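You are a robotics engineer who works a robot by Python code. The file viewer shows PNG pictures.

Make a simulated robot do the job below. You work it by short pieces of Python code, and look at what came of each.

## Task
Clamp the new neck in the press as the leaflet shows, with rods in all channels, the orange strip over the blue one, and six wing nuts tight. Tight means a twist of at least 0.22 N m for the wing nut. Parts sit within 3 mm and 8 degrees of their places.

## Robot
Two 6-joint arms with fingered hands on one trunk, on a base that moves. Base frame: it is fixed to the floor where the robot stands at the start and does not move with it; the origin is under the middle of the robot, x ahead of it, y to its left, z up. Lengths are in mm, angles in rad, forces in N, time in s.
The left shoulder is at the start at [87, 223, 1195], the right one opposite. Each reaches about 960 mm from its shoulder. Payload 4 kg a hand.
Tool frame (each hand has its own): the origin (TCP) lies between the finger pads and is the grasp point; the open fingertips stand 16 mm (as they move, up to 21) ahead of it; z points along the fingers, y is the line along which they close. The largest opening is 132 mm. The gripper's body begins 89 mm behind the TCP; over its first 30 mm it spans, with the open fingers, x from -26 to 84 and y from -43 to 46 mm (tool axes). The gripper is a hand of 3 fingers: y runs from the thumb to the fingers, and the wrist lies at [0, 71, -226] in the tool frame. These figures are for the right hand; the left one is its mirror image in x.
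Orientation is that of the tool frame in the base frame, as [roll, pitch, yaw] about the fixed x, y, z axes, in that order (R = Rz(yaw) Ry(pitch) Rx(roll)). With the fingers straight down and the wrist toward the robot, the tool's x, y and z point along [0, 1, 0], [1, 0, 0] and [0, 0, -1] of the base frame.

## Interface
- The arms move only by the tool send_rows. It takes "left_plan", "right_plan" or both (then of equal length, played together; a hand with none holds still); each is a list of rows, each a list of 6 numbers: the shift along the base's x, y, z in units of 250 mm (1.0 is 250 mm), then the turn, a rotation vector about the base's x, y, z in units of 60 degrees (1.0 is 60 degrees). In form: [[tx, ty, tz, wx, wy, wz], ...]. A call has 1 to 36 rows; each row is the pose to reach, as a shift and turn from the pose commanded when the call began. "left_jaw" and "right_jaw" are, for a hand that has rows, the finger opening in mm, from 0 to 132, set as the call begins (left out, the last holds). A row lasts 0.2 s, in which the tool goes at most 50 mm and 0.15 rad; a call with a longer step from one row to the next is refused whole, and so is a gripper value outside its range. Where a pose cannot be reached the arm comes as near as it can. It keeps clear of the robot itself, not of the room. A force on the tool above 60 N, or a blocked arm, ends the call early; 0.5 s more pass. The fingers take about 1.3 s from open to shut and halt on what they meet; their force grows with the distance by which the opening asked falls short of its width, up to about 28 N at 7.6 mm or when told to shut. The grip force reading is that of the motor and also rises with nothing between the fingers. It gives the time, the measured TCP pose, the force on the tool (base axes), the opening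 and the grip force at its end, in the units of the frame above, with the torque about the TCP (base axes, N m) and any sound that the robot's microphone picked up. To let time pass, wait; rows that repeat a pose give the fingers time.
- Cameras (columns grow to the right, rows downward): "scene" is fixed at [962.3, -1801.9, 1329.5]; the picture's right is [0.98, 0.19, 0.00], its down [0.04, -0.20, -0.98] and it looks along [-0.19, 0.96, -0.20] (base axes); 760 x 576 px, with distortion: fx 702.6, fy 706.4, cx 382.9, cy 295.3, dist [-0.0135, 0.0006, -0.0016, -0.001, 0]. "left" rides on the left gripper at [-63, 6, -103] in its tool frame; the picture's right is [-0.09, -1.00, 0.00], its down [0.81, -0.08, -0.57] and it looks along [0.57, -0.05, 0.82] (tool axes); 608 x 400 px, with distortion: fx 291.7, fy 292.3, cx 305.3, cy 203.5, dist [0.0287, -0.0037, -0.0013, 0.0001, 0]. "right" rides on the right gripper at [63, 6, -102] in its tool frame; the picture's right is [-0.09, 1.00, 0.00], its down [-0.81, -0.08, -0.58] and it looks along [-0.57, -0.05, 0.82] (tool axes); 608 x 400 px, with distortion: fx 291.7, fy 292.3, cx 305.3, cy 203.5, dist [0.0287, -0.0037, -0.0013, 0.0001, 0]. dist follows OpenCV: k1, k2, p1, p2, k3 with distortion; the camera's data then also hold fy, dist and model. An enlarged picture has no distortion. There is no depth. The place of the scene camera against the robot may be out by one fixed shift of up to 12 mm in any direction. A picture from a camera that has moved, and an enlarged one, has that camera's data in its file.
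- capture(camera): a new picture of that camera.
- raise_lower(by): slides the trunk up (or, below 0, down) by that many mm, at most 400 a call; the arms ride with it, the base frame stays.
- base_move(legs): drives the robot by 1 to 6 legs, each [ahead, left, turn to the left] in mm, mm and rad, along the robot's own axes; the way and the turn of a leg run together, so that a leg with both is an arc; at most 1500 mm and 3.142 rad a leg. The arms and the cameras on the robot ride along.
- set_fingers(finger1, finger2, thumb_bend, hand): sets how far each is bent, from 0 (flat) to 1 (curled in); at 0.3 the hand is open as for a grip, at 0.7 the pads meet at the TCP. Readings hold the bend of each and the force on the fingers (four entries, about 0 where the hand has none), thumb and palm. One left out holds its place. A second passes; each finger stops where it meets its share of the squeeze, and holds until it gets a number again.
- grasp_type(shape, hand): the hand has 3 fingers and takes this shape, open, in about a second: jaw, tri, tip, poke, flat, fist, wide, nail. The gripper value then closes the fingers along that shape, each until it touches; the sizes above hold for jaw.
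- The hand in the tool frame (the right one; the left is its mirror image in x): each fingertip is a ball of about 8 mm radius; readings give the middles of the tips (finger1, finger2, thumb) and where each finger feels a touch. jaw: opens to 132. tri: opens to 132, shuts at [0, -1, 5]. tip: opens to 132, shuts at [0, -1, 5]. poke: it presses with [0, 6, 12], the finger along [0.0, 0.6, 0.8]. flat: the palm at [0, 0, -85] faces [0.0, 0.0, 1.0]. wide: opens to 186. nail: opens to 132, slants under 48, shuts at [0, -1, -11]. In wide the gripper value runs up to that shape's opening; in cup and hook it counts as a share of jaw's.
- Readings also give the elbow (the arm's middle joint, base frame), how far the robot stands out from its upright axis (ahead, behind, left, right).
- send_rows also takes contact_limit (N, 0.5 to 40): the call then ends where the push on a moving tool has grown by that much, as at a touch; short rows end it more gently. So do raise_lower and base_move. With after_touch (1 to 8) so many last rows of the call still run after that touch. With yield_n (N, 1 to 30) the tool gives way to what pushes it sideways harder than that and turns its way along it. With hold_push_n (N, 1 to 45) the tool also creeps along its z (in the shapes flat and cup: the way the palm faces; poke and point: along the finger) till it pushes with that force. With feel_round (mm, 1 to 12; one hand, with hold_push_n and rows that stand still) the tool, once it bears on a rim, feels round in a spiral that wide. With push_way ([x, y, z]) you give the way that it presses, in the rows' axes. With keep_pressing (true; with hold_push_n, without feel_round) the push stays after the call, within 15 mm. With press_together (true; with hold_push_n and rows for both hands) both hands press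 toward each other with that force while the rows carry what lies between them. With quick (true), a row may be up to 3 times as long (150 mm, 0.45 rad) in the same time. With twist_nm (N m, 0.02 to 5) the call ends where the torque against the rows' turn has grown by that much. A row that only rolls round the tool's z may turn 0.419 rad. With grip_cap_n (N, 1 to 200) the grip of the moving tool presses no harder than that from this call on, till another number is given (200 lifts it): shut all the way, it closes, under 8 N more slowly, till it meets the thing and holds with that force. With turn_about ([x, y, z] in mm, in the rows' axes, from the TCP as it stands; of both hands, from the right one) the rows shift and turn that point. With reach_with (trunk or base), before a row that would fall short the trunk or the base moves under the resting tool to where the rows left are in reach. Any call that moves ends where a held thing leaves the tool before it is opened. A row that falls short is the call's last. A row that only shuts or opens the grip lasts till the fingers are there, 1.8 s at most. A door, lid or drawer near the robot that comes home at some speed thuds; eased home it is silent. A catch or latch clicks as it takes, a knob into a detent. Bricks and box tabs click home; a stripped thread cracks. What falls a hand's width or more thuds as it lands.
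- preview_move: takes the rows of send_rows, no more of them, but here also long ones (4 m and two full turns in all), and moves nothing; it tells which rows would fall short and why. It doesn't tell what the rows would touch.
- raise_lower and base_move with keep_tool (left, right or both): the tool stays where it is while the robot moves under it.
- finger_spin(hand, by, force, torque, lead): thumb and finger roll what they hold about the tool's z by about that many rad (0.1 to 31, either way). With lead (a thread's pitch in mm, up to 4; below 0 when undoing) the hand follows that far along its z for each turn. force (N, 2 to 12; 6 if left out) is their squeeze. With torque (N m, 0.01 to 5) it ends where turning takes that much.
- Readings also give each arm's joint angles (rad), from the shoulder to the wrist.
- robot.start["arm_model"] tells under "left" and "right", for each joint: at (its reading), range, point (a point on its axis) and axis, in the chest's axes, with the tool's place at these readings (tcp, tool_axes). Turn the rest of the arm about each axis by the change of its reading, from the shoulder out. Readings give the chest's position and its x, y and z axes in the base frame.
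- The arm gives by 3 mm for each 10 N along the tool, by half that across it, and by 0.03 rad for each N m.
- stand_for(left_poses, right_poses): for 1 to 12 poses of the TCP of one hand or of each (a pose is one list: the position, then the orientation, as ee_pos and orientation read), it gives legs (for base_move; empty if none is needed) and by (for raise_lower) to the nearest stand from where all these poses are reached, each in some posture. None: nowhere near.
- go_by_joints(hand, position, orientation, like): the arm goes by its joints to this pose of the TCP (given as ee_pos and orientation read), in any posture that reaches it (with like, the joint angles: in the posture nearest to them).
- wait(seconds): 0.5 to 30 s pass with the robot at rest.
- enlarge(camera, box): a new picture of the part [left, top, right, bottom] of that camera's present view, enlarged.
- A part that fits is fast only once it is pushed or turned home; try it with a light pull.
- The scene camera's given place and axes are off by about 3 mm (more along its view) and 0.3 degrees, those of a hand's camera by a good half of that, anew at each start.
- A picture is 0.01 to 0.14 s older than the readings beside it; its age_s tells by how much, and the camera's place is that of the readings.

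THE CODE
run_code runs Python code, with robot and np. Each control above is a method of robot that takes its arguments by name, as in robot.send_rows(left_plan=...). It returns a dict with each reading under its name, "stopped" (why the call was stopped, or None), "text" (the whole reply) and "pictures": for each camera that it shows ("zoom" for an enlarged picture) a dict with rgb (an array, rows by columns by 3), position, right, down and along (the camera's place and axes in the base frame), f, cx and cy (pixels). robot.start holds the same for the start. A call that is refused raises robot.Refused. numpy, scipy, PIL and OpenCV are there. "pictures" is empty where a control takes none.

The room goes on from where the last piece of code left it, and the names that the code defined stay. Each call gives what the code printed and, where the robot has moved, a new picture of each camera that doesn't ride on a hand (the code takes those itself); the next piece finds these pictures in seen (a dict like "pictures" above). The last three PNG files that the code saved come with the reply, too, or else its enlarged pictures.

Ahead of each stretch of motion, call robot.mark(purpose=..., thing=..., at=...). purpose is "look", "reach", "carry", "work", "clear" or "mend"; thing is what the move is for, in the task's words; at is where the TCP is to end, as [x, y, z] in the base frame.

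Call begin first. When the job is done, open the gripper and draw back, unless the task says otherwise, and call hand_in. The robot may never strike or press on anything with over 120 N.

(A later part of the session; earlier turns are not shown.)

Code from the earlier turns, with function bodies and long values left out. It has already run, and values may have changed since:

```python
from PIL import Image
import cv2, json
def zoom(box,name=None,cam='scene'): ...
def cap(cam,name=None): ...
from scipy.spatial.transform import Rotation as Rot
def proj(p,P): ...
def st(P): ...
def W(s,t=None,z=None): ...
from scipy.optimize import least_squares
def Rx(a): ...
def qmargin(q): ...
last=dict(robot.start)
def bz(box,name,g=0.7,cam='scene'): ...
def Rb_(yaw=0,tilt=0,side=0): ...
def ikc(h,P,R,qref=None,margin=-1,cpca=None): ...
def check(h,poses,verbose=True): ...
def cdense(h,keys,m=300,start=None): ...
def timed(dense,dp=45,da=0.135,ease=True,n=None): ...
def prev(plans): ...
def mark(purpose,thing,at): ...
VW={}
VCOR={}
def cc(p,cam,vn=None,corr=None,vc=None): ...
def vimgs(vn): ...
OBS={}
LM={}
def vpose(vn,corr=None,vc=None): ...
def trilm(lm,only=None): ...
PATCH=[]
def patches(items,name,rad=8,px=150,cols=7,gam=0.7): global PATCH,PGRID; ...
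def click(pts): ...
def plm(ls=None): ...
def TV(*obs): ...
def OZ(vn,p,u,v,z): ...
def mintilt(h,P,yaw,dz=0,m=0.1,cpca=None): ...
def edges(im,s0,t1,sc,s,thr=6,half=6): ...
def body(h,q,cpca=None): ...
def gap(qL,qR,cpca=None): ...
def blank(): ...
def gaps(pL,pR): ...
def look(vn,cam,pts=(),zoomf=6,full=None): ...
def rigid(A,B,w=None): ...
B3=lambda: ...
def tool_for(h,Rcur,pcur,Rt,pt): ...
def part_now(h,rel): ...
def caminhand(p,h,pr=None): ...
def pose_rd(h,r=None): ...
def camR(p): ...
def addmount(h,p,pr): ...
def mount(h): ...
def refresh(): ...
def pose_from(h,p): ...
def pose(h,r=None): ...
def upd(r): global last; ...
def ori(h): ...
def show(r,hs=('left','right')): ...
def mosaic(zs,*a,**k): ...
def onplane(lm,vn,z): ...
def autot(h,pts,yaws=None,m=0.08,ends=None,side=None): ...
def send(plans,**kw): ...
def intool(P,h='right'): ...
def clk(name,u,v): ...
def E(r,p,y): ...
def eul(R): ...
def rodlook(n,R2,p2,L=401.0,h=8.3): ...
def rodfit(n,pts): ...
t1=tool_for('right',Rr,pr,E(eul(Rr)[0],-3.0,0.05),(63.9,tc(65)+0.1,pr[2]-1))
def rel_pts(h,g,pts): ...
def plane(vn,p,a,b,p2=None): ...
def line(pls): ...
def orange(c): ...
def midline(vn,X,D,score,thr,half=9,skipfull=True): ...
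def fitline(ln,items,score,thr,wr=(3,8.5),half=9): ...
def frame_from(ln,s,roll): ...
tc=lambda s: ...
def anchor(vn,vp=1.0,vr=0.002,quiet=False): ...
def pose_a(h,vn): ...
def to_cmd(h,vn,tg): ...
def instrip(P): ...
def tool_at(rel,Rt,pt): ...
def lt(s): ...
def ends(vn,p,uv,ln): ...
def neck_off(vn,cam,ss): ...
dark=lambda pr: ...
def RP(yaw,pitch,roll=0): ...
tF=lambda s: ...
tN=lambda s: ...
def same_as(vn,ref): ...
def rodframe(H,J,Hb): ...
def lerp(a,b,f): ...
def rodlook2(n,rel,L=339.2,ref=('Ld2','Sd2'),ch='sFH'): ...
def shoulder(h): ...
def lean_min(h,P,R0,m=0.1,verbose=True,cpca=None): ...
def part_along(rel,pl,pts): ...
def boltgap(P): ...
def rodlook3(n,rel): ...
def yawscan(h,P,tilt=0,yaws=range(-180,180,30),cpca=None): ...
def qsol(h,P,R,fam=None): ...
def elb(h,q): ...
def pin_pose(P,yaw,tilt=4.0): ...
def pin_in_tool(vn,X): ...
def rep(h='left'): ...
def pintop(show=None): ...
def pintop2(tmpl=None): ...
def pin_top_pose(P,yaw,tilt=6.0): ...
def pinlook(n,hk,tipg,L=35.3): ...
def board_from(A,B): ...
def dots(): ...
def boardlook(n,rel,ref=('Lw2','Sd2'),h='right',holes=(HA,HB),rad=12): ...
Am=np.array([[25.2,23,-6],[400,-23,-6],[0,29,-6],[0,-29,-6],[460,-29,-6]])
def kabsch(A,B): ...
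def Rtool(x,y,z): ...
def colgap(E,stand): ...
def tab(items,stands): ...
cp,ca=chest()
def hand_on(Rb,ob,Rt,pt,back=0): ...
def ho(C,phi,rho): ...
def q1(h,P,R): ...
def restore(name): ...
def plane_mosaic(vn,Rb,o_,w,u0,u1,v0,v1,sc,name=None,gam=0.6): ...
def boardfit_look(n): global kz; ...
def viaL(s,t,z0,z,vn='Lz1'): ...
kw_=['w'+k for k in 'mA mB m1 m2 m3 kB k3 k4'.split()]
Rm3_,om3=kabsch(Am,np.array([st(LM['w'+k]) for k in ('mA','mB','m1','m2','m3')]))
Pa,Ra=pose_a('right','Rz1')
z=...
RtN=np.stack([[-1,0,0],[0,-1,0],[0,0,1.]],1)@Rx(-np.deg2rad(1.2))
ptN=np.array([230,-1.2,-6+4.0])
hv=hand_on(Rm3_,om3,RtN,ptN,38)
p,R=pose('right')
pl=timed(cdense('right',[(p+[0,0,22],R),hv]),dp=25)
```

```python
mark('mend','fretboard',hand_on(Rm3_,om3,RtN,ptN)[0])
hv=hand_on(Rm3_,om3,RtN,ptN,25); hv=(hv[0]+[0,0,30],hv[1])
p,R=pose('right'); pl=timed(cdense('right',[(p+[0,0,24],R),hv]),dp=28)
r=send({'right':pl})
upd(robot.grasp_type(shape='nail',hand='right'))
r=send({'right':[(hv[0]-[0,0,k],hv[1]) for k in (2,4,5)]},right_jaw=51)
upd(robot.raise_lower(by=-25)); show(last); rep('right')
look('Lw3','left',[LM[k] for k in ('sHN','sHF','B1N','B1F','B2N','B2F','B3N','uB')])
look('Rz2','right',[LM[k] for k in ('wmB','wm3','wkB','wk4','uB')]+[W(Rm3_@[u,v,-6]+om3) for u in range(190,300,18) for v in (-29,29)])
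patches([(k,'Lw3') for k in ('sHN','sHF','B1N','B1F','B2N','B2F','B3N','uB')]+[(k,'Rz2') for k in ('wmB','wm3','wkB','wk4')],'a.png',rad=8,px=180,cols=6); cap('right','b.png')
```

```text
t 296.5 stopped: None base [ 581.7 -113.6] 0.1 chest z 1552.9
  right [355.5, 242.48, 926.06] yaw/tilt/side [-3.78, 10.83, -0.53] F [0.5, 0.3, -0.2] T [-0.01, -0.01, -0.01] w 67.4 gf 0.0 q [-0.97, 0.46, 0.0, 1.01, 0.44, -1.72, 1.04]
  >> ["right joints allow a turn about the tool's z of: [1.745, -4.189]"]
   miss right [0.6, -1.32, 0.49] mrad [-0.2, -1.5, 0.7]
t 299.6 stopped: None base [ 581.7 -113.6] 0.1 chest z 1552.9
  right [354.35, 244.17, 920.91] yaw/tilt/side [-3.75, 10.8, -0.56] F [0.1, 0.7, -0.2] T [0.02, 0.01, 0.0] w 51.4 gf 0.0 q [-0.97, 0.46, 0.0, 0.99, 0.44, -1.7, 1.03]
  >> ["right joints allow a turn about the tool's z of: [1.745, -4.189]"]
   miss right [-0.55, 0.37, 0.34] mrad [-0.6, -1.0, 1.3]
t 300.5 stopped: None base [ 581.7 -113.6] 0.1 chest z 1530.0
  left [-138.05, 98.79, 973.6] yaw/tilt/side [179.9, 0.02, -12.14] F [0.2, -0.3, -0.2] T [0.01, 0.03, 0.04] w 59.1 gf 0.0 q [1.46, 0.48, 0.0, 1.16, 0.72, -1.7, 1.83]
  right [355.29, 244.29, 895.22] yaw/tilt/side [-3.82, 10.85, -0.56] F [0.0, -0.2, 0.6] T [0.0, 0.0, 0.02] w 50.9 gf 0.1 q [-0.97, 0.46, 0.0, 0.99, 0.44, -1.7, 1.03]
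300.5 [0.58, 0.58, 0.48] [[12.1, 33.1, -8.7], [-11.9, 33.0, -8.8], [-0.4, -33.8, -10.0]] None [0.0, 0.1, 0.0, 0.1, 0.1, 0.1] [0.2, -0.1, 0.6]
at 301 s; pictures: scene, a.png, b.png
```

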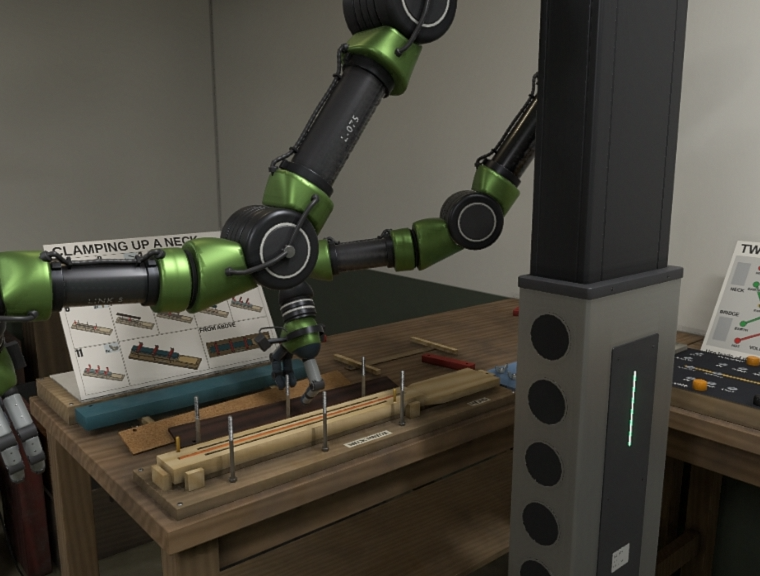

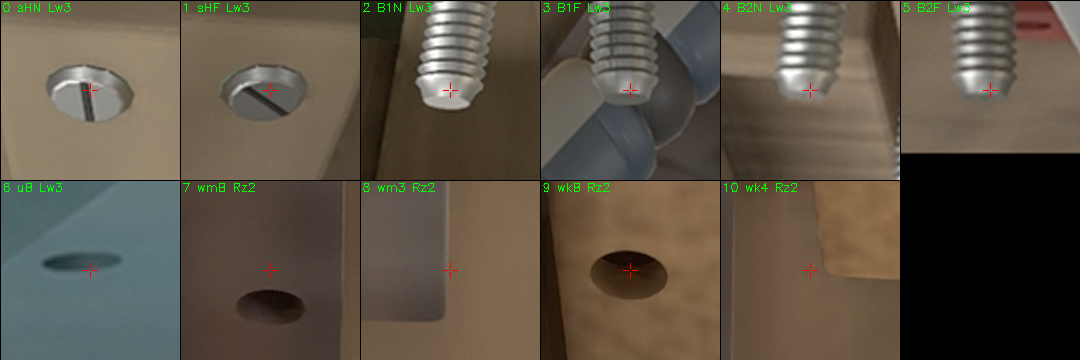

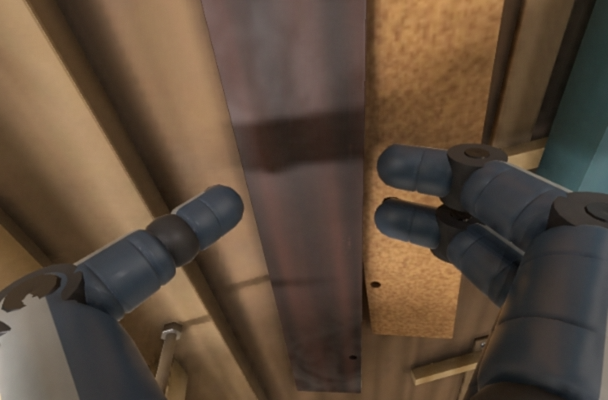

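```python
click([(88,101),(262,101),(446,103),(624,99),(807,96),(984,95),(82,262)]); anchor('Lw3')
click([(270,307),(446,321),(629,275),(825,277)])
def fitpart(names,pts,Rb,o_,free=(),vp=1.0,vr=0.002,verbose=True):
    "pose of a rigid part from all its observations; the views in free get their own correction"
    O=[(np.array(a,float),vn,xy,sg) for l,a in zip(names,pts) for (l2,vn),(xy,sg) in OBS.items() if l2==l]
    fx=[(LM[l],vn,xy,sg) for (l,vn),(xy,sg) in OBS.items() if vn in free and l in FIX]
    def res_(x):
        R=Rot.from_rotvec(x[3:6]*.002).as_matrix()@Rb; o=o_+x[:3]; r=[]
        V={vn:vpose(vn,None,x[6+6*i:12+6*i]*[1,1,1,.002,.002,.002]) for i,vn in enumerate(free)}
        for X,vn,xy,sg in [(W(R@a+o),vn,xy,sg) for a,vn,xy,sg in O]+fx:
            c,Rc=V[vn] if vn in V else vpose(vn); Y=Rc.T@(X-c); r+=list((Y[:2]/Y[2]-xy)/np.hypot(sg,0.15/Y[2]))
        return np.r_[r,x[:6]*1e-3,*[np.r_[x[6+6*i:9+6*i]/vp,x[9+6*i:12+6*i]*.002/vr] for i in range(len(free))]]
    so=least_squares(res_,np.zeros(6+6*len(free)),loss='soft_l1',f_scale=2); x=so.x
    for i,vn in enumerate(free): VCOR[vn]=x[6+6*i:12+6*i]*[1,1,1,.002,.002,.002]
    R=Rot.from_rotvec(x[3:6]*.002).as_matrix()@Rb; o=o_+x[:3]
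    if verbose: print('res',so.fun[:2*len(O)+2*len(fx)].round(1).tolist(),{vn:VCOR[vn][:3].round(2).tolist() for vn in free})
    return R,o
FIX='sHN sHF sTN sTF trN trF B1N B1F B2N B2F B3N B3F pinA pinB b2N b2F b1R b3N b3F'.split()
Rm4_,om4=fitpart(['w'+k for k in ('mA','mB','m1','m2','m3')],Am,Rm3_,om3,free=('Rz1','Rz2'))
print(np.rad2deg(Rot.from_matrix(Rm4_@Rx(np.pi)).as_euler('ZYX')),om4)
for u in (0,230,460): print(u,[(Rm4_@[u,v,w]+om4).round(1).tolist() for v in (29,-29) for w in (-6,0)])
im=plane_mosaic('Rz2',Rm4_,om4,-6,180,310,-40,40,0.1,'a.png')
```

```text
Lw3 7 pts [0.27, -1.63, -0.11] [-1.9, 1.0, 1.1] res [-1.8, 0.8, 0.7, -0.2, 0.3, -1.2, 0.5, -0.3, -0.0, 0.2, 0.5, -0.3, -0.5, 1.3]
res [-2.3, -2.6, 2.1, -2.9, 0.7, -0.8, 2.3, 0.7, 3.0, 1.9, -1.5, -2.1, 0.6, -1.7, 3.0, -4.5, -2.1, -4.4, -0.8, -0.0, 0.8, -4.1, -2.2, -0.6, -2.3, -2.3] {'Rz1': [0.53, 0.33, 0.29], 'Rz2': [1.56, -0.4, 1.35]}
[-3.6  0.7  9.6] [126.8 262.7 871.3]
0 [[124.9, 233.1, 872.4], [124.9, 234.1, 866.5], [128.7, 290.2, 882.1], [128.7, 291.2, 876.1]]
230 [[354.5, 218.6, 869.6], [354.5, 219.6, 863.7], [358.2, 275.7, 879.2], [358.2, 276.7, 873.3]]
460 [[584.0, 204.1, 866.7], [584.0, 205.1, 860.8], [587.7, 261.2, 876.4], [587.7, 262.2, 870.4]]
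at 301 s; pictures: a.png
```

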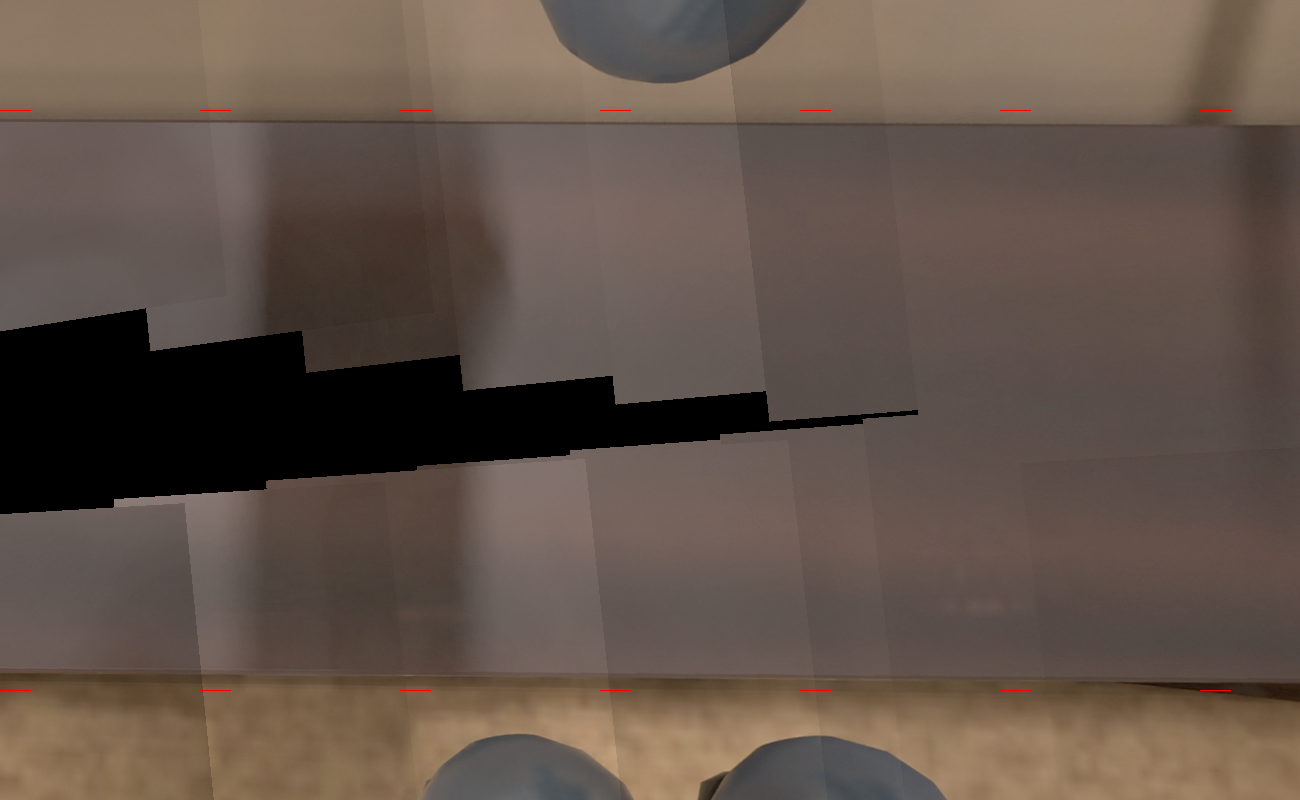

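```python
def fresh_board(n,Rb,o_,lref='Lw3',dz=0):
    names=[n+k for k in ('mA','mB','m1','m2','m3','m4')]
    for k,a in zip(names,Am6): LM[k]=W(Rb@a+o_)+[0,0,dz]
    for c,cam in (('L','left'),('S','scene'),('R','right')): look(c+n,cam,[LM[k] for k in names])
    same_as('L'+n,lref); same_as('S'+n,'Sd2')
    patches([(k,c+n) for c in 'LS' for k in names[:5]]+[(k,'R'+n) for k in (names[1],names[4],names[5])],'a.png',rad=16,px=240,cols=5); print([(i,x[0],x[1]) for i,x in enumerate(PATCH)]); return names
Am6=np.vstack([Am,[460,29,-6]])
nm=fresh_board('v1',Rm4_,om4,dz=-4); bz([95,360,425,470],'b.png',0.7,'scene')
```

```text
[(0, 'v1mA', 'Lv1'), (1, 'v1mB', 'Lv1'), (2, 'v1m1', 'Lv1'), (3, 'v1m2', 'Lv1'), (4, 'v1m3', 'Lv1'), (5, 'v1mA', 'Sv1'), (6, 'v1mB', 'Sv1'), (7, 'v1m1', 'Sv1'), (8, 'v1m2', 'Sv1'), (9, 'v1m3', 'Sv1'), (10, 'v1mB', 'Rv1'), (11, 'v1m3', 'Rv1'), (12, 'v1m4', 'Rv1')]
at 301 s; pictures: a.png, b.png
```

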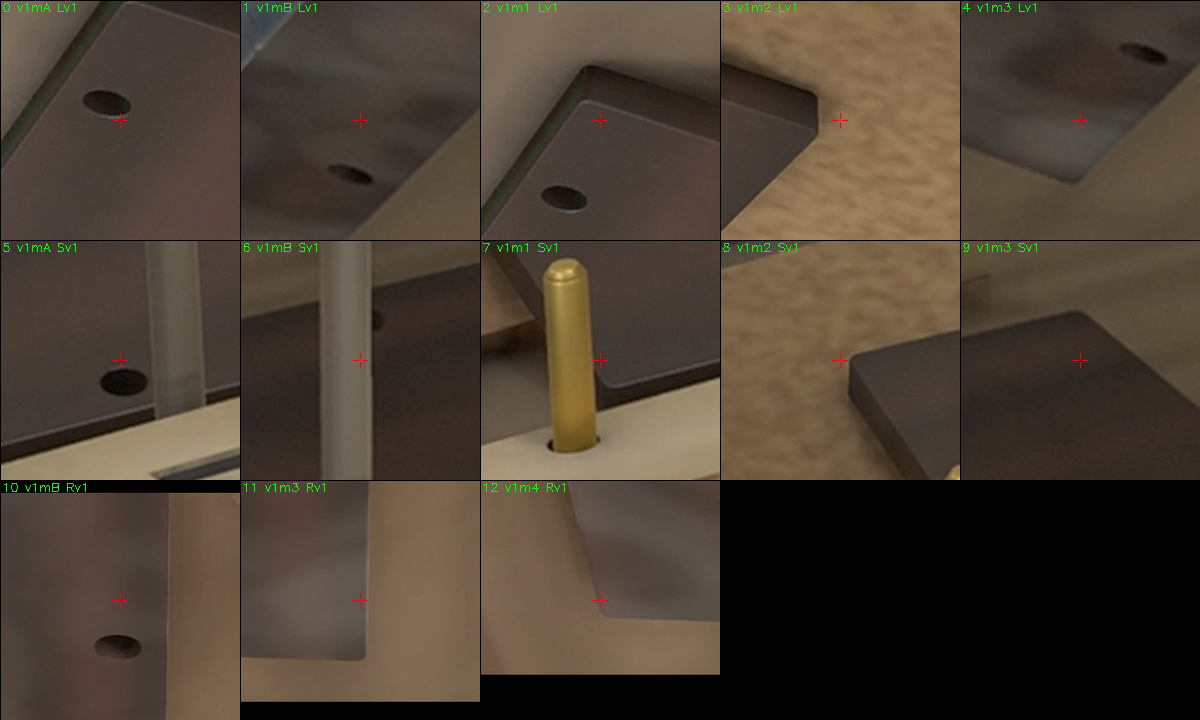

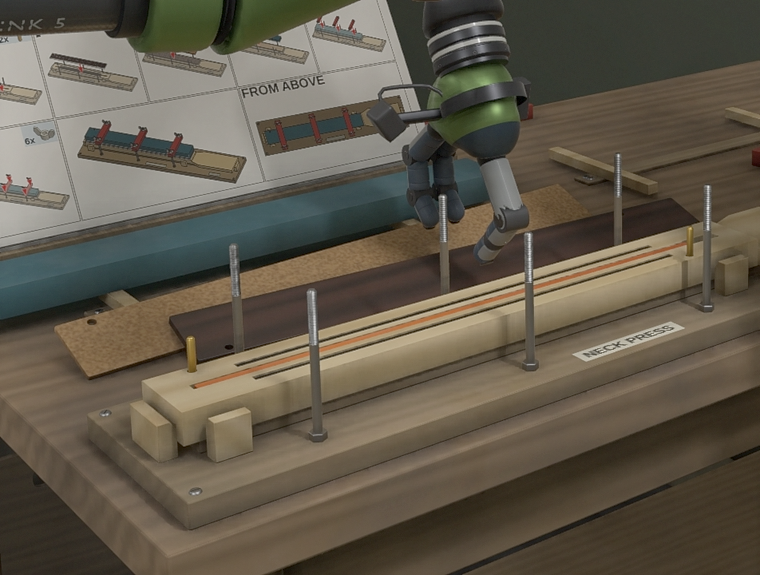

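```python
click([(107,103),(351,175),(583,98),(819,133),(1074,185),(124,382),(608,389),(849,355),(1084,310),(118,647),(366,661),(604,617)])
Rm5,om5=fitpart(nm,Am6,Rm4_,om4,free=('Rv1',))
print(np.rad2deg(Rot.from_matrix(Rm5@Rx(np.pi)).as_euler('ZYX')),om5)
for u in (0,230,460): print(u,[(Rm5@[u,v,w]+om5).round(1).tolist() for v in (29,-29) for w in (-6,0)])
look('Rv1','right',[W(Rm5@[u,v,-6]+om5) for u in range(190,300,18) for v in (-29,29)])
im=plane_mosaic('Rv1',Rm5,om5,-6,180,310,-40,40,0.1,'a.png')
```

```text
res [-2.2, -0.5, 1.8, -0.2, 0.7, -0.9, 2.1, 0.1, -0.5, -0.7, 0.1, -0.7, 2.4, -0.5, -1.2, -1.1, -0.1, -0.2, 1.0, -0.9, 0.1, -0.2, -2.5, -0.0] {'Rv1': [0.5, -0.55, -1.52]}
[-3.4  0.  15. ] [126.8 260.8 866.8]
0 [[125.1, 231.3, 865.1], [125.1, 232.9, 859.3], [128.4, 287.3, 880.1], [128.5, 288.8, 874.3]]
230 [[354.6, 217.6, 865.0], [354.7, 219.1, 859.2], [358.0, 273.5, 880.0], [358.1, 275.0, 874.2]]
460 [[584.2, 203.8, 865.0], [584.3, 205.3, 859.2], [587.6, 259.7, 880.0], [587.7, 261.3, 874.2]]
at 301 s; pictures: a.png
```

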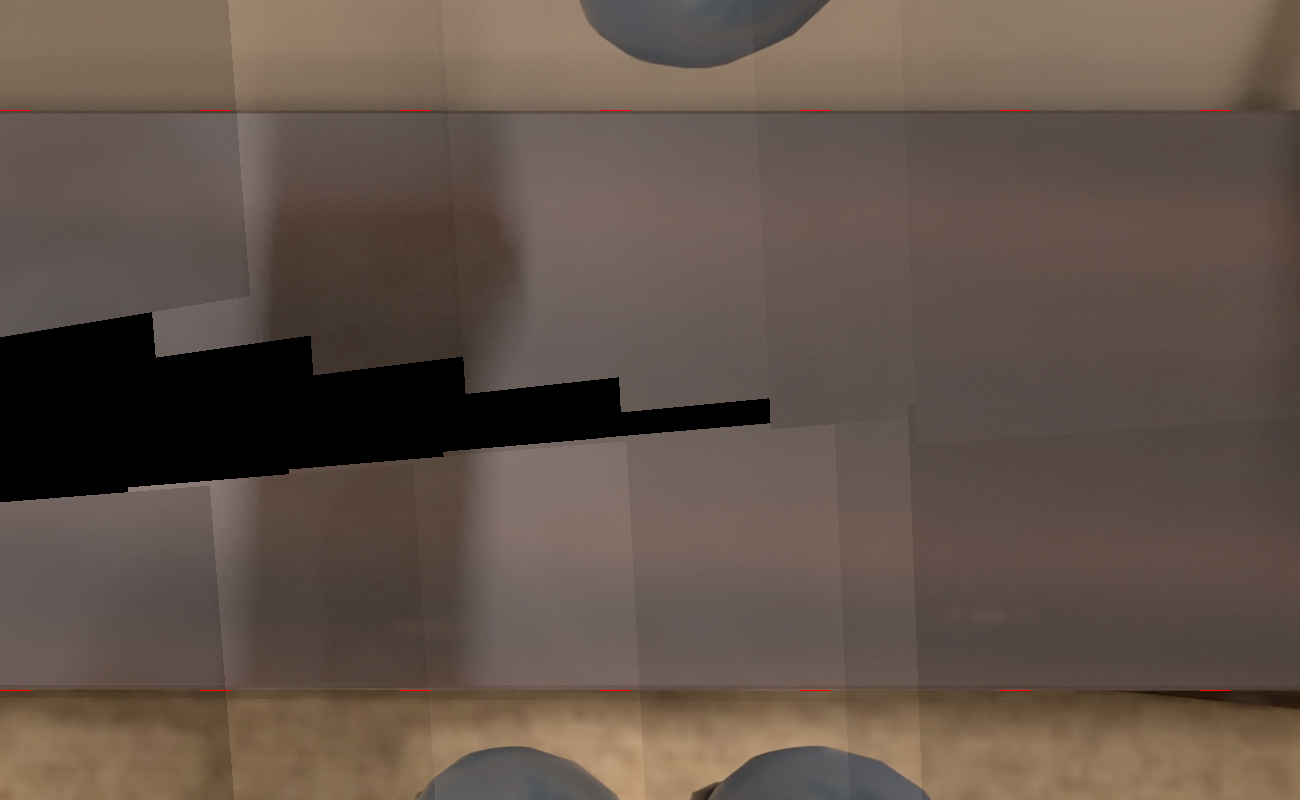

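```python
def tool_side(vn,h='right',x=0,name='a.png',vr=None,y0=-100,y1=100,z0=-90,z1=40,sc=0.2):
    Pa,Ra=pose_a(h,vr) if vr else pose(h); B=B3()
    Rb=B.T@np.stack([Ra[:,1],-Ra[:,2],np.cross(Ra[:,1],-Ra[:,2])],1); o=st(Pa+Ra@[x,0,0])
    look(vn,VW[vn]['cam'],[W(Rb@[u,v,0]+o) for u in np.arange(y0,y1+1,40) for v in np.arange(-z1,-z0+1,30)])
    im=plane_mosaic(vn,Rb,o,0,y0,y1,-z1,-z0,sc); im=np.ascontiguousarray((255*(im/255.)**0.6).astype(np.uint8))
    for y in range(y0,y1,20): cv2.line(im,(int((y-y0)/sc),0),(int((y-y0)/sc),8),(255,255,0),1); cv2.putText(im,str(y),(int((y-y0)/sc)+2,20),0,0.4,(255,255,0))
    for z in range(z0+10,z1,20): cv2.line(im,(0,int((z-z0)/sc)),(8,int((z-z0)/sc)),(255,255,0),1); cv2.putText(im,str(z),(10,int((z-z0)/sc)+4),0,0.4,(255,255,0))
    Image.fromarray(im).save(name)
tool_side('Lv1',vr='Rv1')
tg=hand_on(Rm5,om5,RtN,ptN); print(st(tg[0]))
for P in ((355,175,877),(355,175,860)):
    X=tg[1].T@(W(*P)-tg[0]); print('base edge in tool',X.round(1))
```

```text
[356.5 247.7 869. ]
base edge in tool [ -2.9 -67.6 -28. ]
base edge in tool [ -2.9 -72.3 -11.6]
at 301 s; pictures: a.png
```

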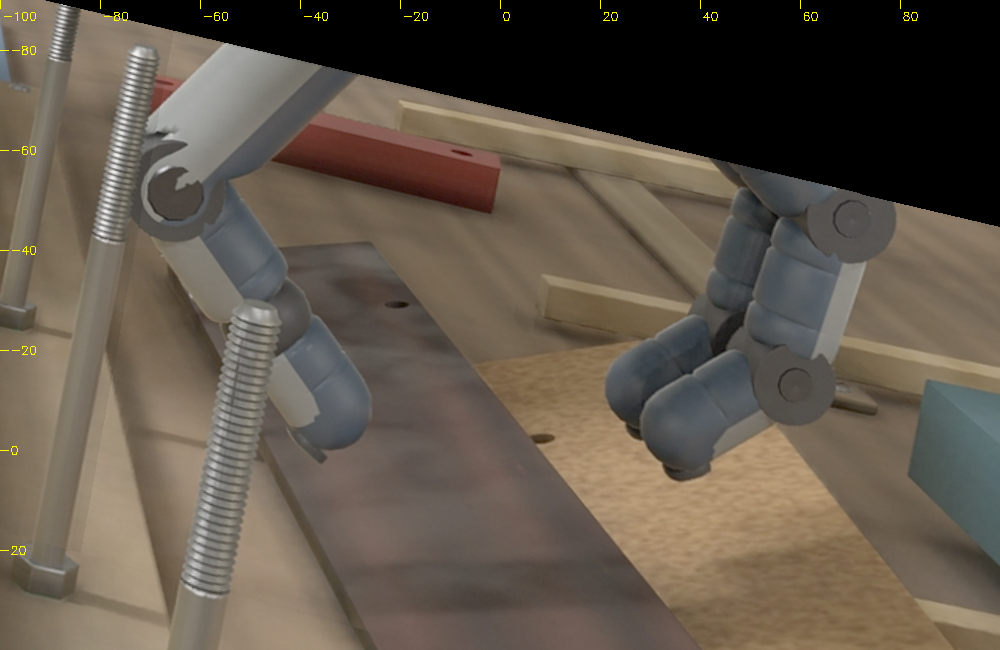

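```python
ptN=np.array([230,-1.0,-6+3.3]); RtN=np.stack([[-1,0,0],[0,-1,0],[0,0,1.]],1)@Rx(-np.deg2rad(0.8))
a=to_cmd('right','Rv1',hand_on(Rm5,om5,RtN,ptN,16))
pl=[lerp(pose('right'),a,f) for f in (0.33,0.67,1)]+[to_cmd('right','Rv1',hand_on(Rm5,om5,RtN,ptN,k)) for k in (11,6,3,1.5,0.5,-0.5)]; check('right',pl)
r=send({'right':pl},contact_limit=2.5); rep('right')
look('Lv2','left',[W(356,247,870)]); same_as('Lv2','Lw3'); look('Rv2','right',[LM[k] for k in nm])
tool_side('Lv2',y0=-60,y1=60,z0=-40,z1=20,sc=0.12); bz([190,120,440,270],'b.png',0.55,'right')
```

```text
right: 9 rows, min margin 0.33 at 0, max dq 0.03, elbow z>= 1207, end q [-1.0, 0.46, 0.0, 0.91, 0.37, -1.58, 1.02]
t 303.0 stopped: stopped in row 9 (right hand): the force on the tool changed by as much as was asked; the commanded pose now lies on the row's line, as far along as the tool got base [ 581.7 -113.6] 0.1 chest z 1529.9
  right [358.26, 246.55, 871.05] yaw/tilt/side [-3.32, 15.67, -0.31] F [-1.2, -0.2, 0.5] T [0.02, -0.02, 0.01] w 50.9 gf 0.0 q [-1.0, 0.45, 0.0, 0.94, 0.37, -1.59, 1.02]
  >> ["right joints allow a turn about the tool's z of: [1.745, -4.189]", "stopped in row 9 (right hand): the force on the tool changed by as much as was asked; the commanded pose now lies on the row's line, as far along as the tool got"]
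   miss right [0.57, -0.47, 2.94] mrad [-1.5, 5.7, 2.2]
303.0 [0.57, 0.57, 0.48] [[11.9, 34.3, -8.8], [-12.0, 34.0, -9.0], [-0.6, -35.1, -10.0]] [None, None, [-1.2, -29.9, -3.1]] [0.2, 0.0, 0.0, 0.0, 0.3, 0.0] [-0.6, -1.1, 0.5]
at 303 s; pictures: scene, a.png, b.png
```

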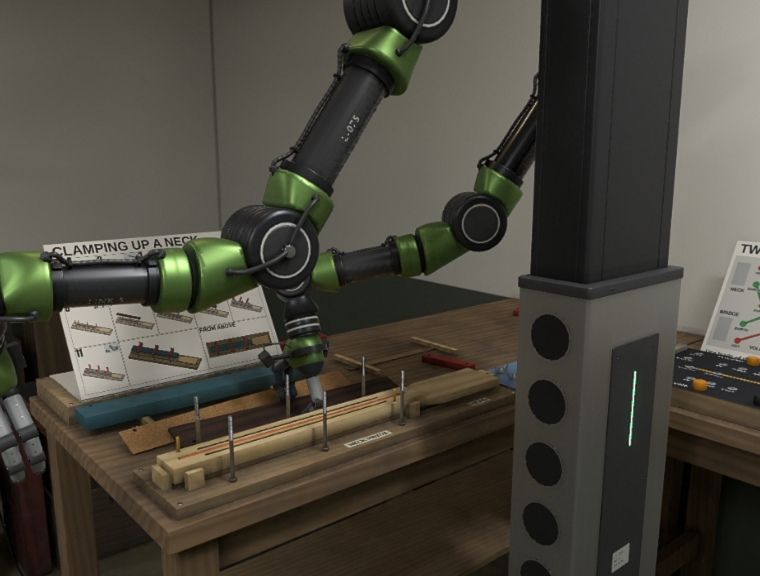

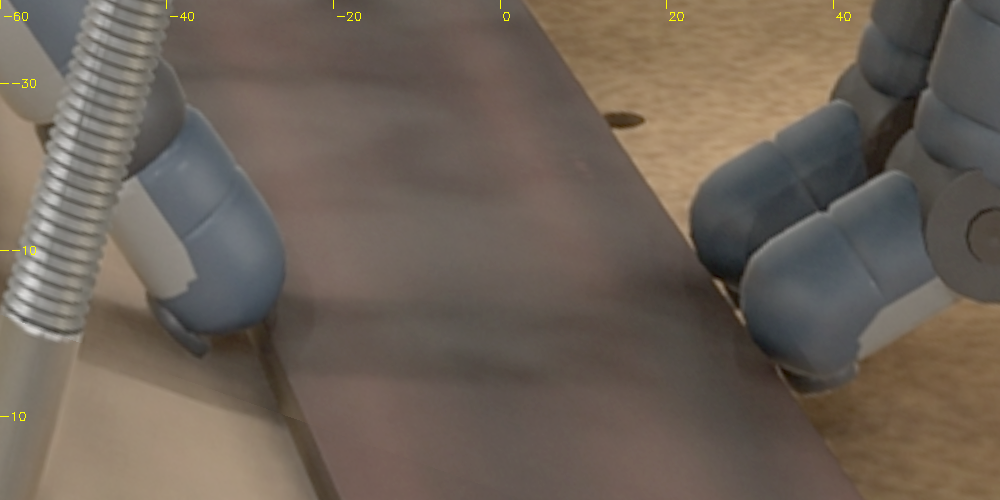

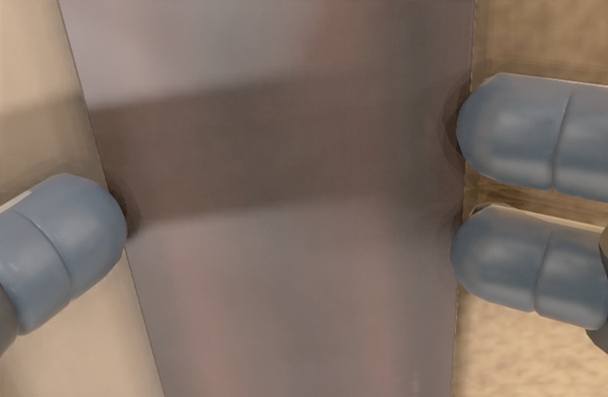

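```python
p,R=pose('right')
r=send({'right':[(p,R)]*7},right_jaw=47,hold_push_n=3.5,grip_cap_n=24); rep('right')
look('Lv3','left',[W(356,247,870)]); same_as('Lv3','Lw3')
tool_side('Lv3',y0=-60,y1=60,z0=-40,z1=20,sc=0.12); bz([190,120,440,270],'b.png',0.55,'right')
```

```text
t 305.0 stopped: None base [ 581.8 -113.7] 0.1 chest z 1530.0
  right [356.87, 248.21, 869.56] yaw/tilt/side [-3.29, 15.59, -0.28] F [0.8, 0.6, 4.6] T [-0.15, 0.02, 0.03] w 46.1 gf 0.3 q [-1.0, 0.45, 0.0, 0.93, 0.37, -1.59, 1.02]
  >> ["right joints allow a turn about the tool's z of: [1.745, -4.189]"]
   miss right [-1.39, 1.66, -1.49] mrad [-1.4, -0.5, 0.3]
305.0 [0.59, 0.59, 0.48] [[11.6, 31.5, -11.0], [-12.4, 31.4, -10.3], [0.6, -30.0, -12.3]] [[9.9, 27.8, -2.9], [-13.6, 27.8, -2.9], [-0.7, -29.7, -4.5]] [0.9, 0.7, 0.1, 0.0, 4.4, 0.0] [0.0, 1.0, 4.6]
at 305 s; pictures: scene, a.png, b.png
```

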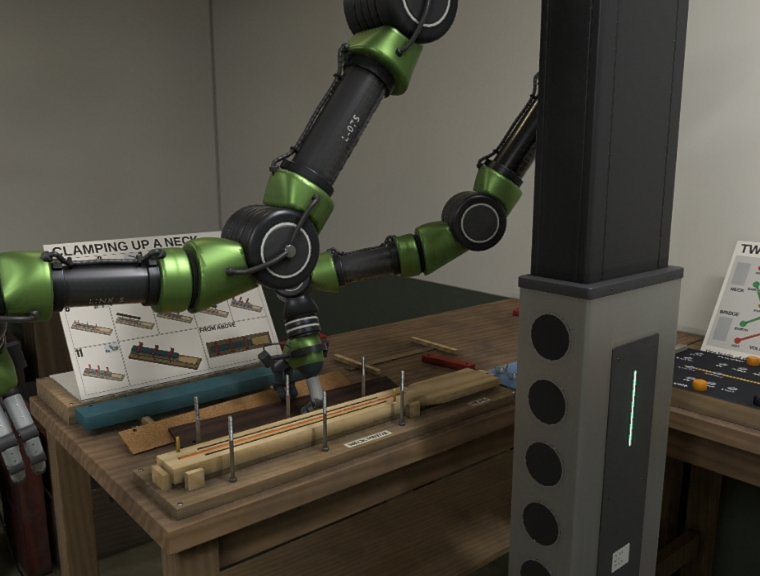

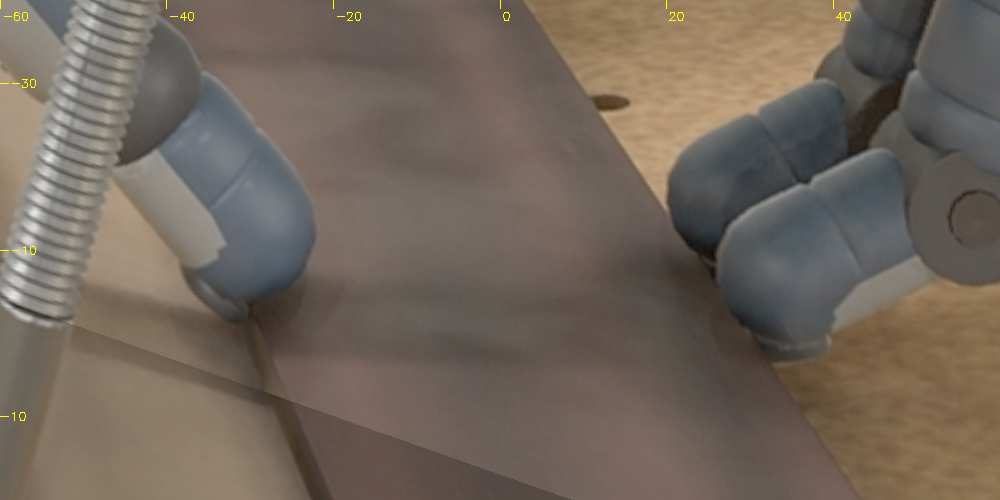

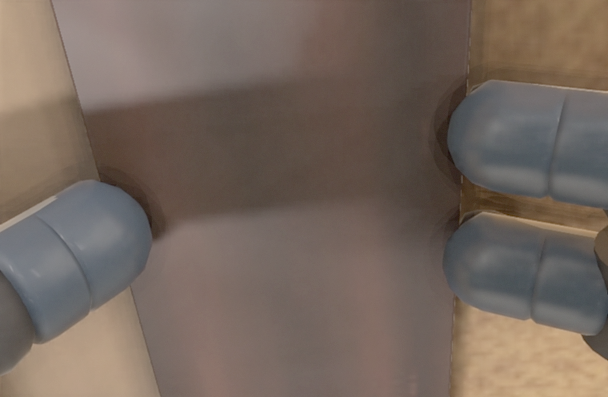

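```python
p,R=pose('right'); R2=R@Rx(np.deg2rad(0.7))
r=send({'right':[(p+R@[0,0,0.4],R2)]*4},right_jaw=0,grip_cap_n=24); rep('right')
look('Rv3','right',[LM[k] for k in nm]); patches([(k,'Rv3') for k in (nm[1],nm[4],nm[5])],'a.png',rad=8,px=200,cols=3)
GN=pose('right'); relN=(GN,Rm5,om5)
def holeB():
    R2,p2=part_now('right',relN); X=W(R2@Am6[1]+p2); p=cap('right'); u,v=proj(cc(p,'right'),X); return int(u),int(v)
u0,v0=holeB(); HB_BOX=[u0-20,v0-14,u0+20,v0+14]; z=zoom(HB_BOX,cam='right'); Image.fromarray((255*(z['rgb']/255.)**0.6).astype(np.uint8)).save('b.png')
Rlev=RP(-5,0,180); t1=tool_at(relN,Rlev,np.array([356,250,907.])-Rlev@[230,0,0]); print(st(t1[0]))
p,R=pose('right')
pl=[(p+R@[0,0,-k],R) for k in (2,5,9)]; pl+=timed(cdense('right',[(W(356.5,246,893),lerp((p,R),t1,0.4)[1]),t1],start=pl[-1]),dp=8,da=0.03); check('right',pl)
if last['right_finger forces'][4]>15 and prev({'right':pl}):
    r=send({'right':pl}); rep('right'); z=zoom(HB_BOX,cam='right'); Image.fromarray((255*(z['rgb']/255.)**0.6).astype(np.uint8)).save('c.png')
```

```text
t 306.0 stopped: None base [ 581.8 -113.7] 0.1 chest z 1530.0
  right [357.95, 247.04, 869.63] yaw/tilt/side [-3.26, 15.25, -0.09] F [0.4, -0.6, 2.3] T [-0.01, -0.03, 0.01] w 46.0 gf 24.3 q [-1.0, 0.46, 0.0, 0.91, 0.38, -1.59, 1.02]
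  >> ["right joints allow a turn about the tool's z of: [1.745, -4.189]"]
   miss right [1.07, -1.29, 0.45] mrad [6.0, -3.5, -0.4]
306.0 [0.59, 0.59, 0.48] [[11.6, 31.5, -11.0], [-12.4, 31.4, -10.3], [0.6, -30.0, -12.3]] [[11.3, 27.3, -3.5], [-12.2, 28.8, -2.1], [1.2, -30.0, -3.1]] [10.2, 10.8, 0.0, 0.0, 22.4, 0.0] [0.7, -0.1, 2.3]
Traceback (most recent call last):
  File "code233", line 7, in <module>
    u0,v0=holeB(); HB_BOX=[u0-20,v0-14,u0+20,v0+14]; z=zoom(HB_BOX,cam='right'); Image.fromarray((255*(z['rgb']/255.)**0.6).astype(np.uint8)).save('b.png')
                                                       ~~~~^^^^^^^^^^^^^^^^^^^^
  File "code2", line 3, in zoom
    r=robot.enlarge(camera=cam,box=list(box))
Refused: 402 is not a number from 0 to 400
at 306 s; pictures: scene, a.png
```

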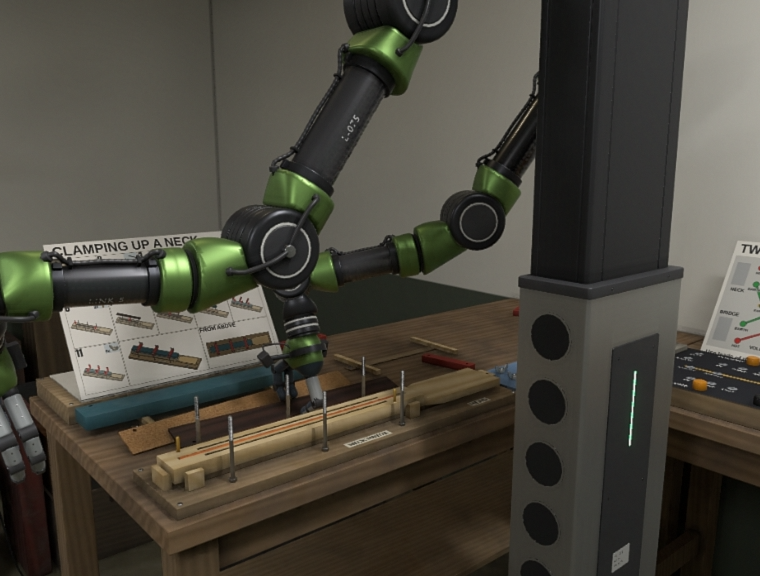

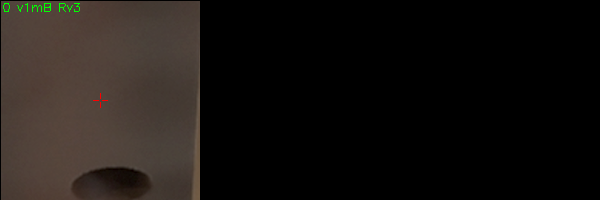

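```python
nm=fresh_board('v4',Rm5,om5); cap('right','b.png')
```

```text
[(0, 'v4mA', 'Lv4'), (1, 'v4mB', 'Lv4'), (2, 'v4m1', 'Lv4'), (3, 'v4m2', 'Lv4'), (4, 'v4m3', 'Lv4'), (5, 'v4mA', 'Sv4'), (6, 'v4mB', 'Sv4'), (7, 'v4m1', 'Sv4'), (8, 'v4m2', 'Sv4'), (9, 'v4m3', 'Sv4'), (10, 'v4mB', 'Rv4')]
at 306 s; pictures: a.png, b.png
```

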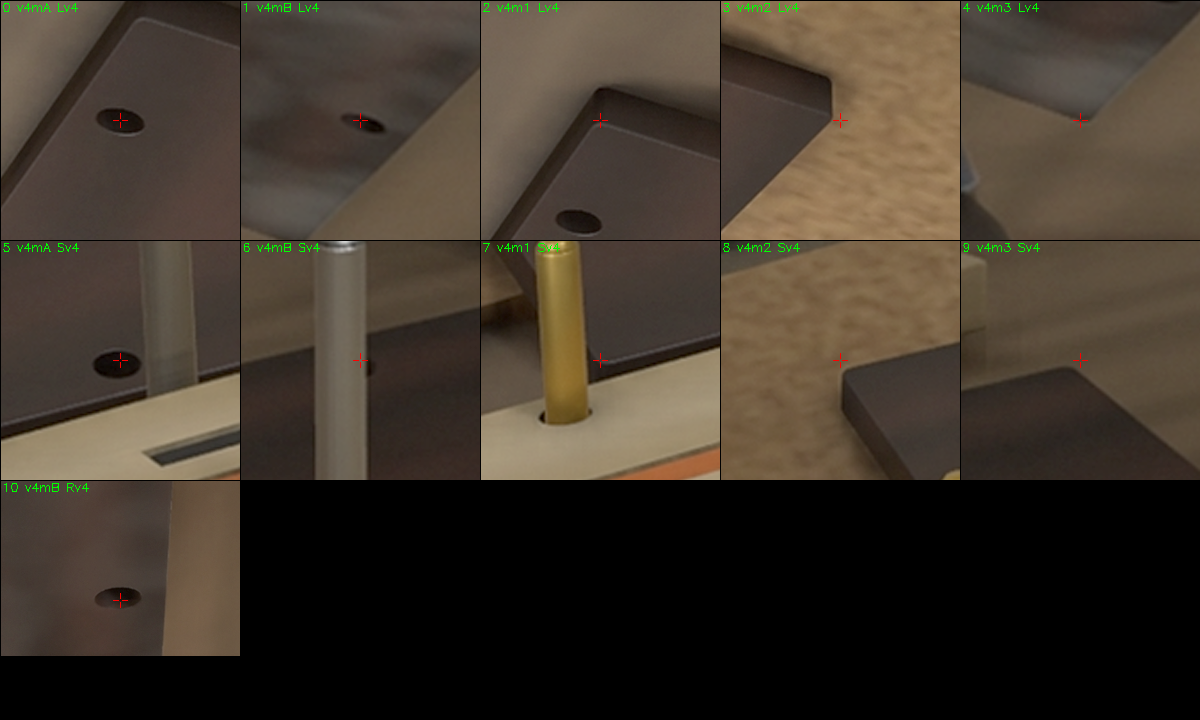

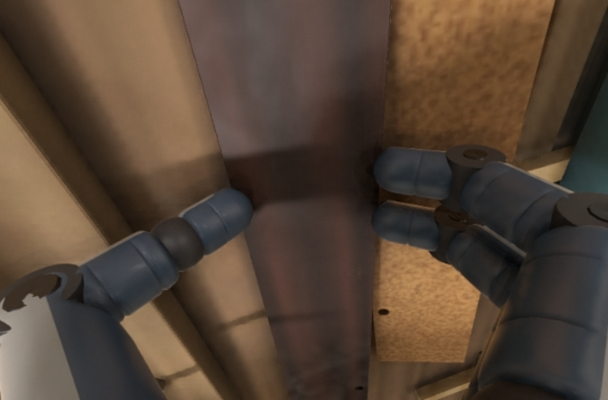

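```python
HB_BOX=[338,371,380,399]
def hb(name=None):
    z=zoom(HB_BOX,cam='right'); g=cv2.GaussianBlur(z['rgb'].astype(float).mean(2),(0,0),9); v,u=np.unravel_index(np.argmin(g[20:-20,20:-20]),(g.shape[0]-40,g.shape[1]-40))
    if name: Image.fromarray((255*(z['rgb']/255.)**0.6).astype(np.uint8)).save(name)
    return int(u+20),int(v+20)
print(hb('b.png'))
Rlev=RP(-5,0,180); t1=tool_at(relN,Rlev,np.array([356,250,907.])-Rlev@[230,0,0]); print(st(t1[0]))
p,R=pose('right')
pl=[(p+R@[0,0,-k],R) for k in (2,5,9)]; pl+=timed(cdense('right',[(W(356.5,246,893),lerp((p,R),t1,0.4)[1]),t1],start=pl[-1]),dp=8,da=0.03); check('right',pl)
if prev({'right':pl}):
    r=send({'right':pl}); rep('right'); print(hb('c.png'))
```

```text
(327, 230)
[357.6 250.7 909.8]
  right: 14 rows, min margin 0.22 at 13, max dq 0.02, elbow z>= 1208, end q [-0.89, 0.56, 0.0, 0.84, 0.58, -1.79, 0.99]
every row is in reach
t 309.4 stopped: None base [ 581.7 -113.6] 0.1 chest z 1529.3
  right [356.4, 249.85, 910.02] yaw/tilt/side [-4.94, -0.02, -0.0] F [-0.5, 0.2, -0.7] T [-0.01, 0.02, -0.02] w 46.0 gf 23.3 q [-0.9, 0.56, 0.0, 0.83, 0.58, -1.79, 0.99]
  >> ["right joints allow a turn about the tool's z of: [1.92, -4.014]"]
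   miss right [-1.2, -0.8, 0.25] mrad [-5.0, -1.8, -1.9]
309.4 [0.59, 0.59, 0.48] [[11.6, 31.5, -11.0], [-12.4, 31.4, -10.3], [0.6, -30.0, -12.3]] [[11.2, 29.3, -2.9], [-12.4, 26.5, -3.4], [0.8, -29.7, -2.9]] [10.1, 10.5, 0.0, 0.0, 22.1, 0.0] [-0.5, -0.3, -0.7]
(332, 226)
at 309 s; pictures: scene, b.png, c.png
```

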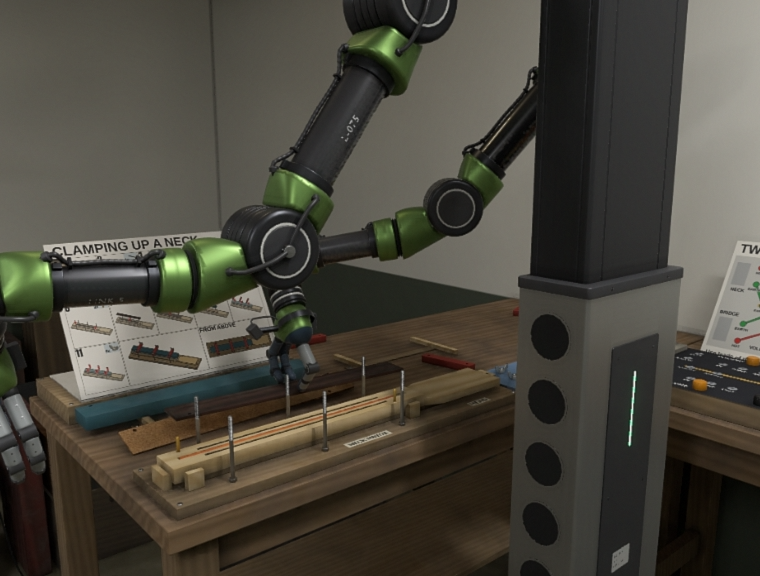

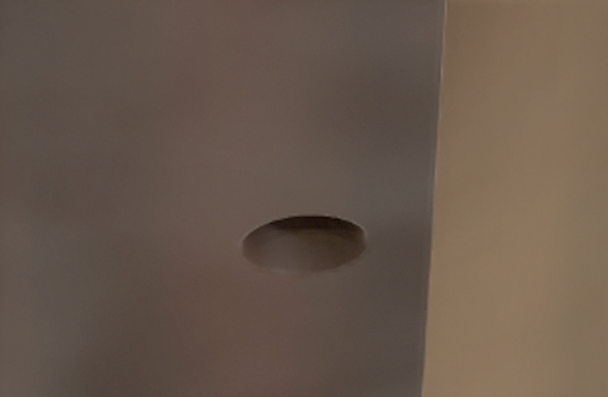

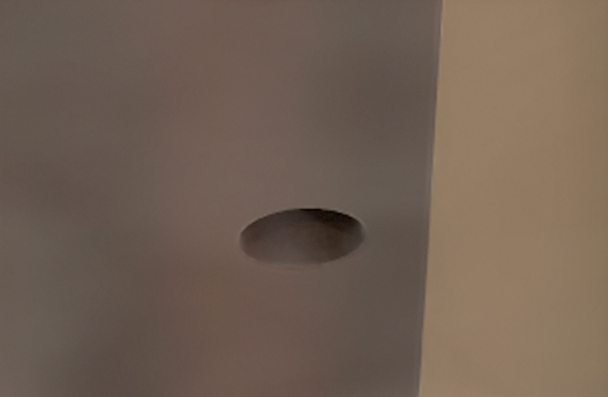

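```python
t2=tool_at(relN,Rlev,np.array([471,398,906.5])-Rlev@[230,0,0])
pl=timed(cdense('right',[t2]),dp=14); check('right',pl)
if prev({'right':pl+[(t2[0]-[0,0,12],t2[1])]}):
    r=send({'right':pl}); rep('right'); print(hb('c.png'))
    if not r['stopped']:
        p,R=pose('right'); r=send({'right':[(p-[0,0,k],R) for k in (3,5.5,7,8.2,9.4,10.6,11.8)]},contact_limit=2.5); rep('right'); print(hb())
        bz([95,330,425,440],'b.png',0.7,'scene')
```

```text
right: 15 rows, min margin 0.15 at 8, max dq 0.05, elbow z>= 1232, end q [-0.58, 0.73, 0.0, 0.53, 0.42, -1.82, 0.64]
every row is in reach
t 313.4 stopped: stopped in row 15 (right hand): the held thing left the tool; the commanded pose is now the measured one base [ 581.7 -113.6] 0.1 chest z 1530.0
  right [473.37, 400.19, 906.61] yaw/tilt/side [-4.79, 0.45, -0.15] F [-0.6, 0.4, -0.7] T [0.04, -0.0, -0.03] w 11.9 gf 0.0 q [-0.58, 0.74, 0.0, 0.51, 0.41, -1.8, 0.64]
  >> ["right joints allow a turn about the tool's z of: [2.269, -0.175]", 'stopped in row 15 (right hand): the held thing left the tool; the commanded pose is now the measured one']
   miss right [0.78, 1.53, -2.66] mrad [3.4, 0.1, 0.7]
313.4 [0.71, 0.72, 0.53] [[11.3, 15.0, -10.8], [-12.6, 14.0, -10.6], [-0.2, -15.0, -12.4]] None [0.0, 0.0, 0.0, 0.1, 0.0, 0.0] [-0.7, -0.2, -0.7]
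(111, 111)
at 314 s; pictures: scene, c.png
```

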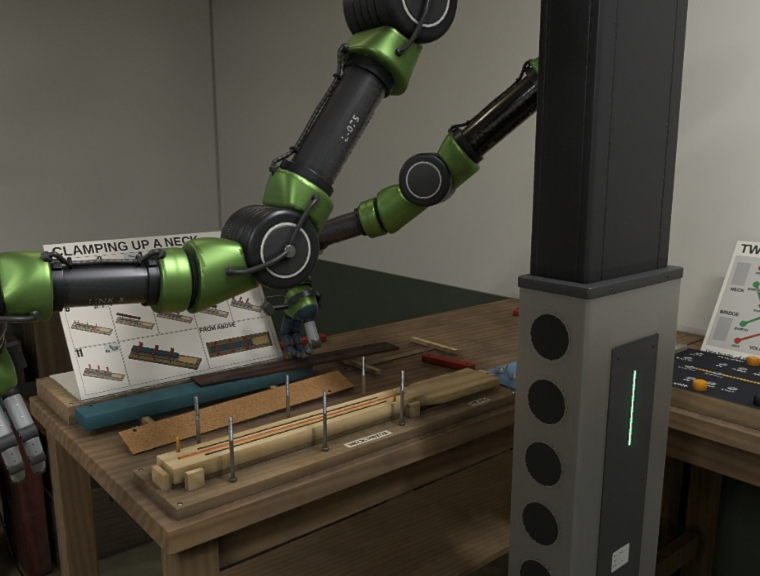

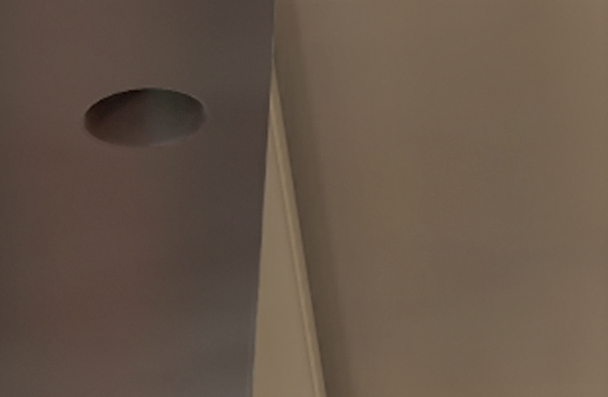

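```python
Rg=RP(-5,0,180); og=np.array([469,390,898.4])-Rg@[230,0,0]
nm=fresh_board('v5',Rg,og); bz([95,320,425,430],'b.png',0.7,'scene'); cap('right','c.png')
```

```text
[(0, 'v5mA', 'Lv5'), (1, 'v5mB', 'Lv5'), (2, 'v5m1', 'Lv5'), (3, 'v5m2', 'Lv5'), (4, 'v5mA', 'Sv5'), (5, 'v5mB', 'Sv5'), (6, 'v5m1', 'Sv5'), (7, 'v5m2', 'Sv5'), (8, 'v5m3', 'Sv5'), (9, 'v5mB', 'Rv5')]
at 314 s; pictures: a.png, b.png, c.png
```

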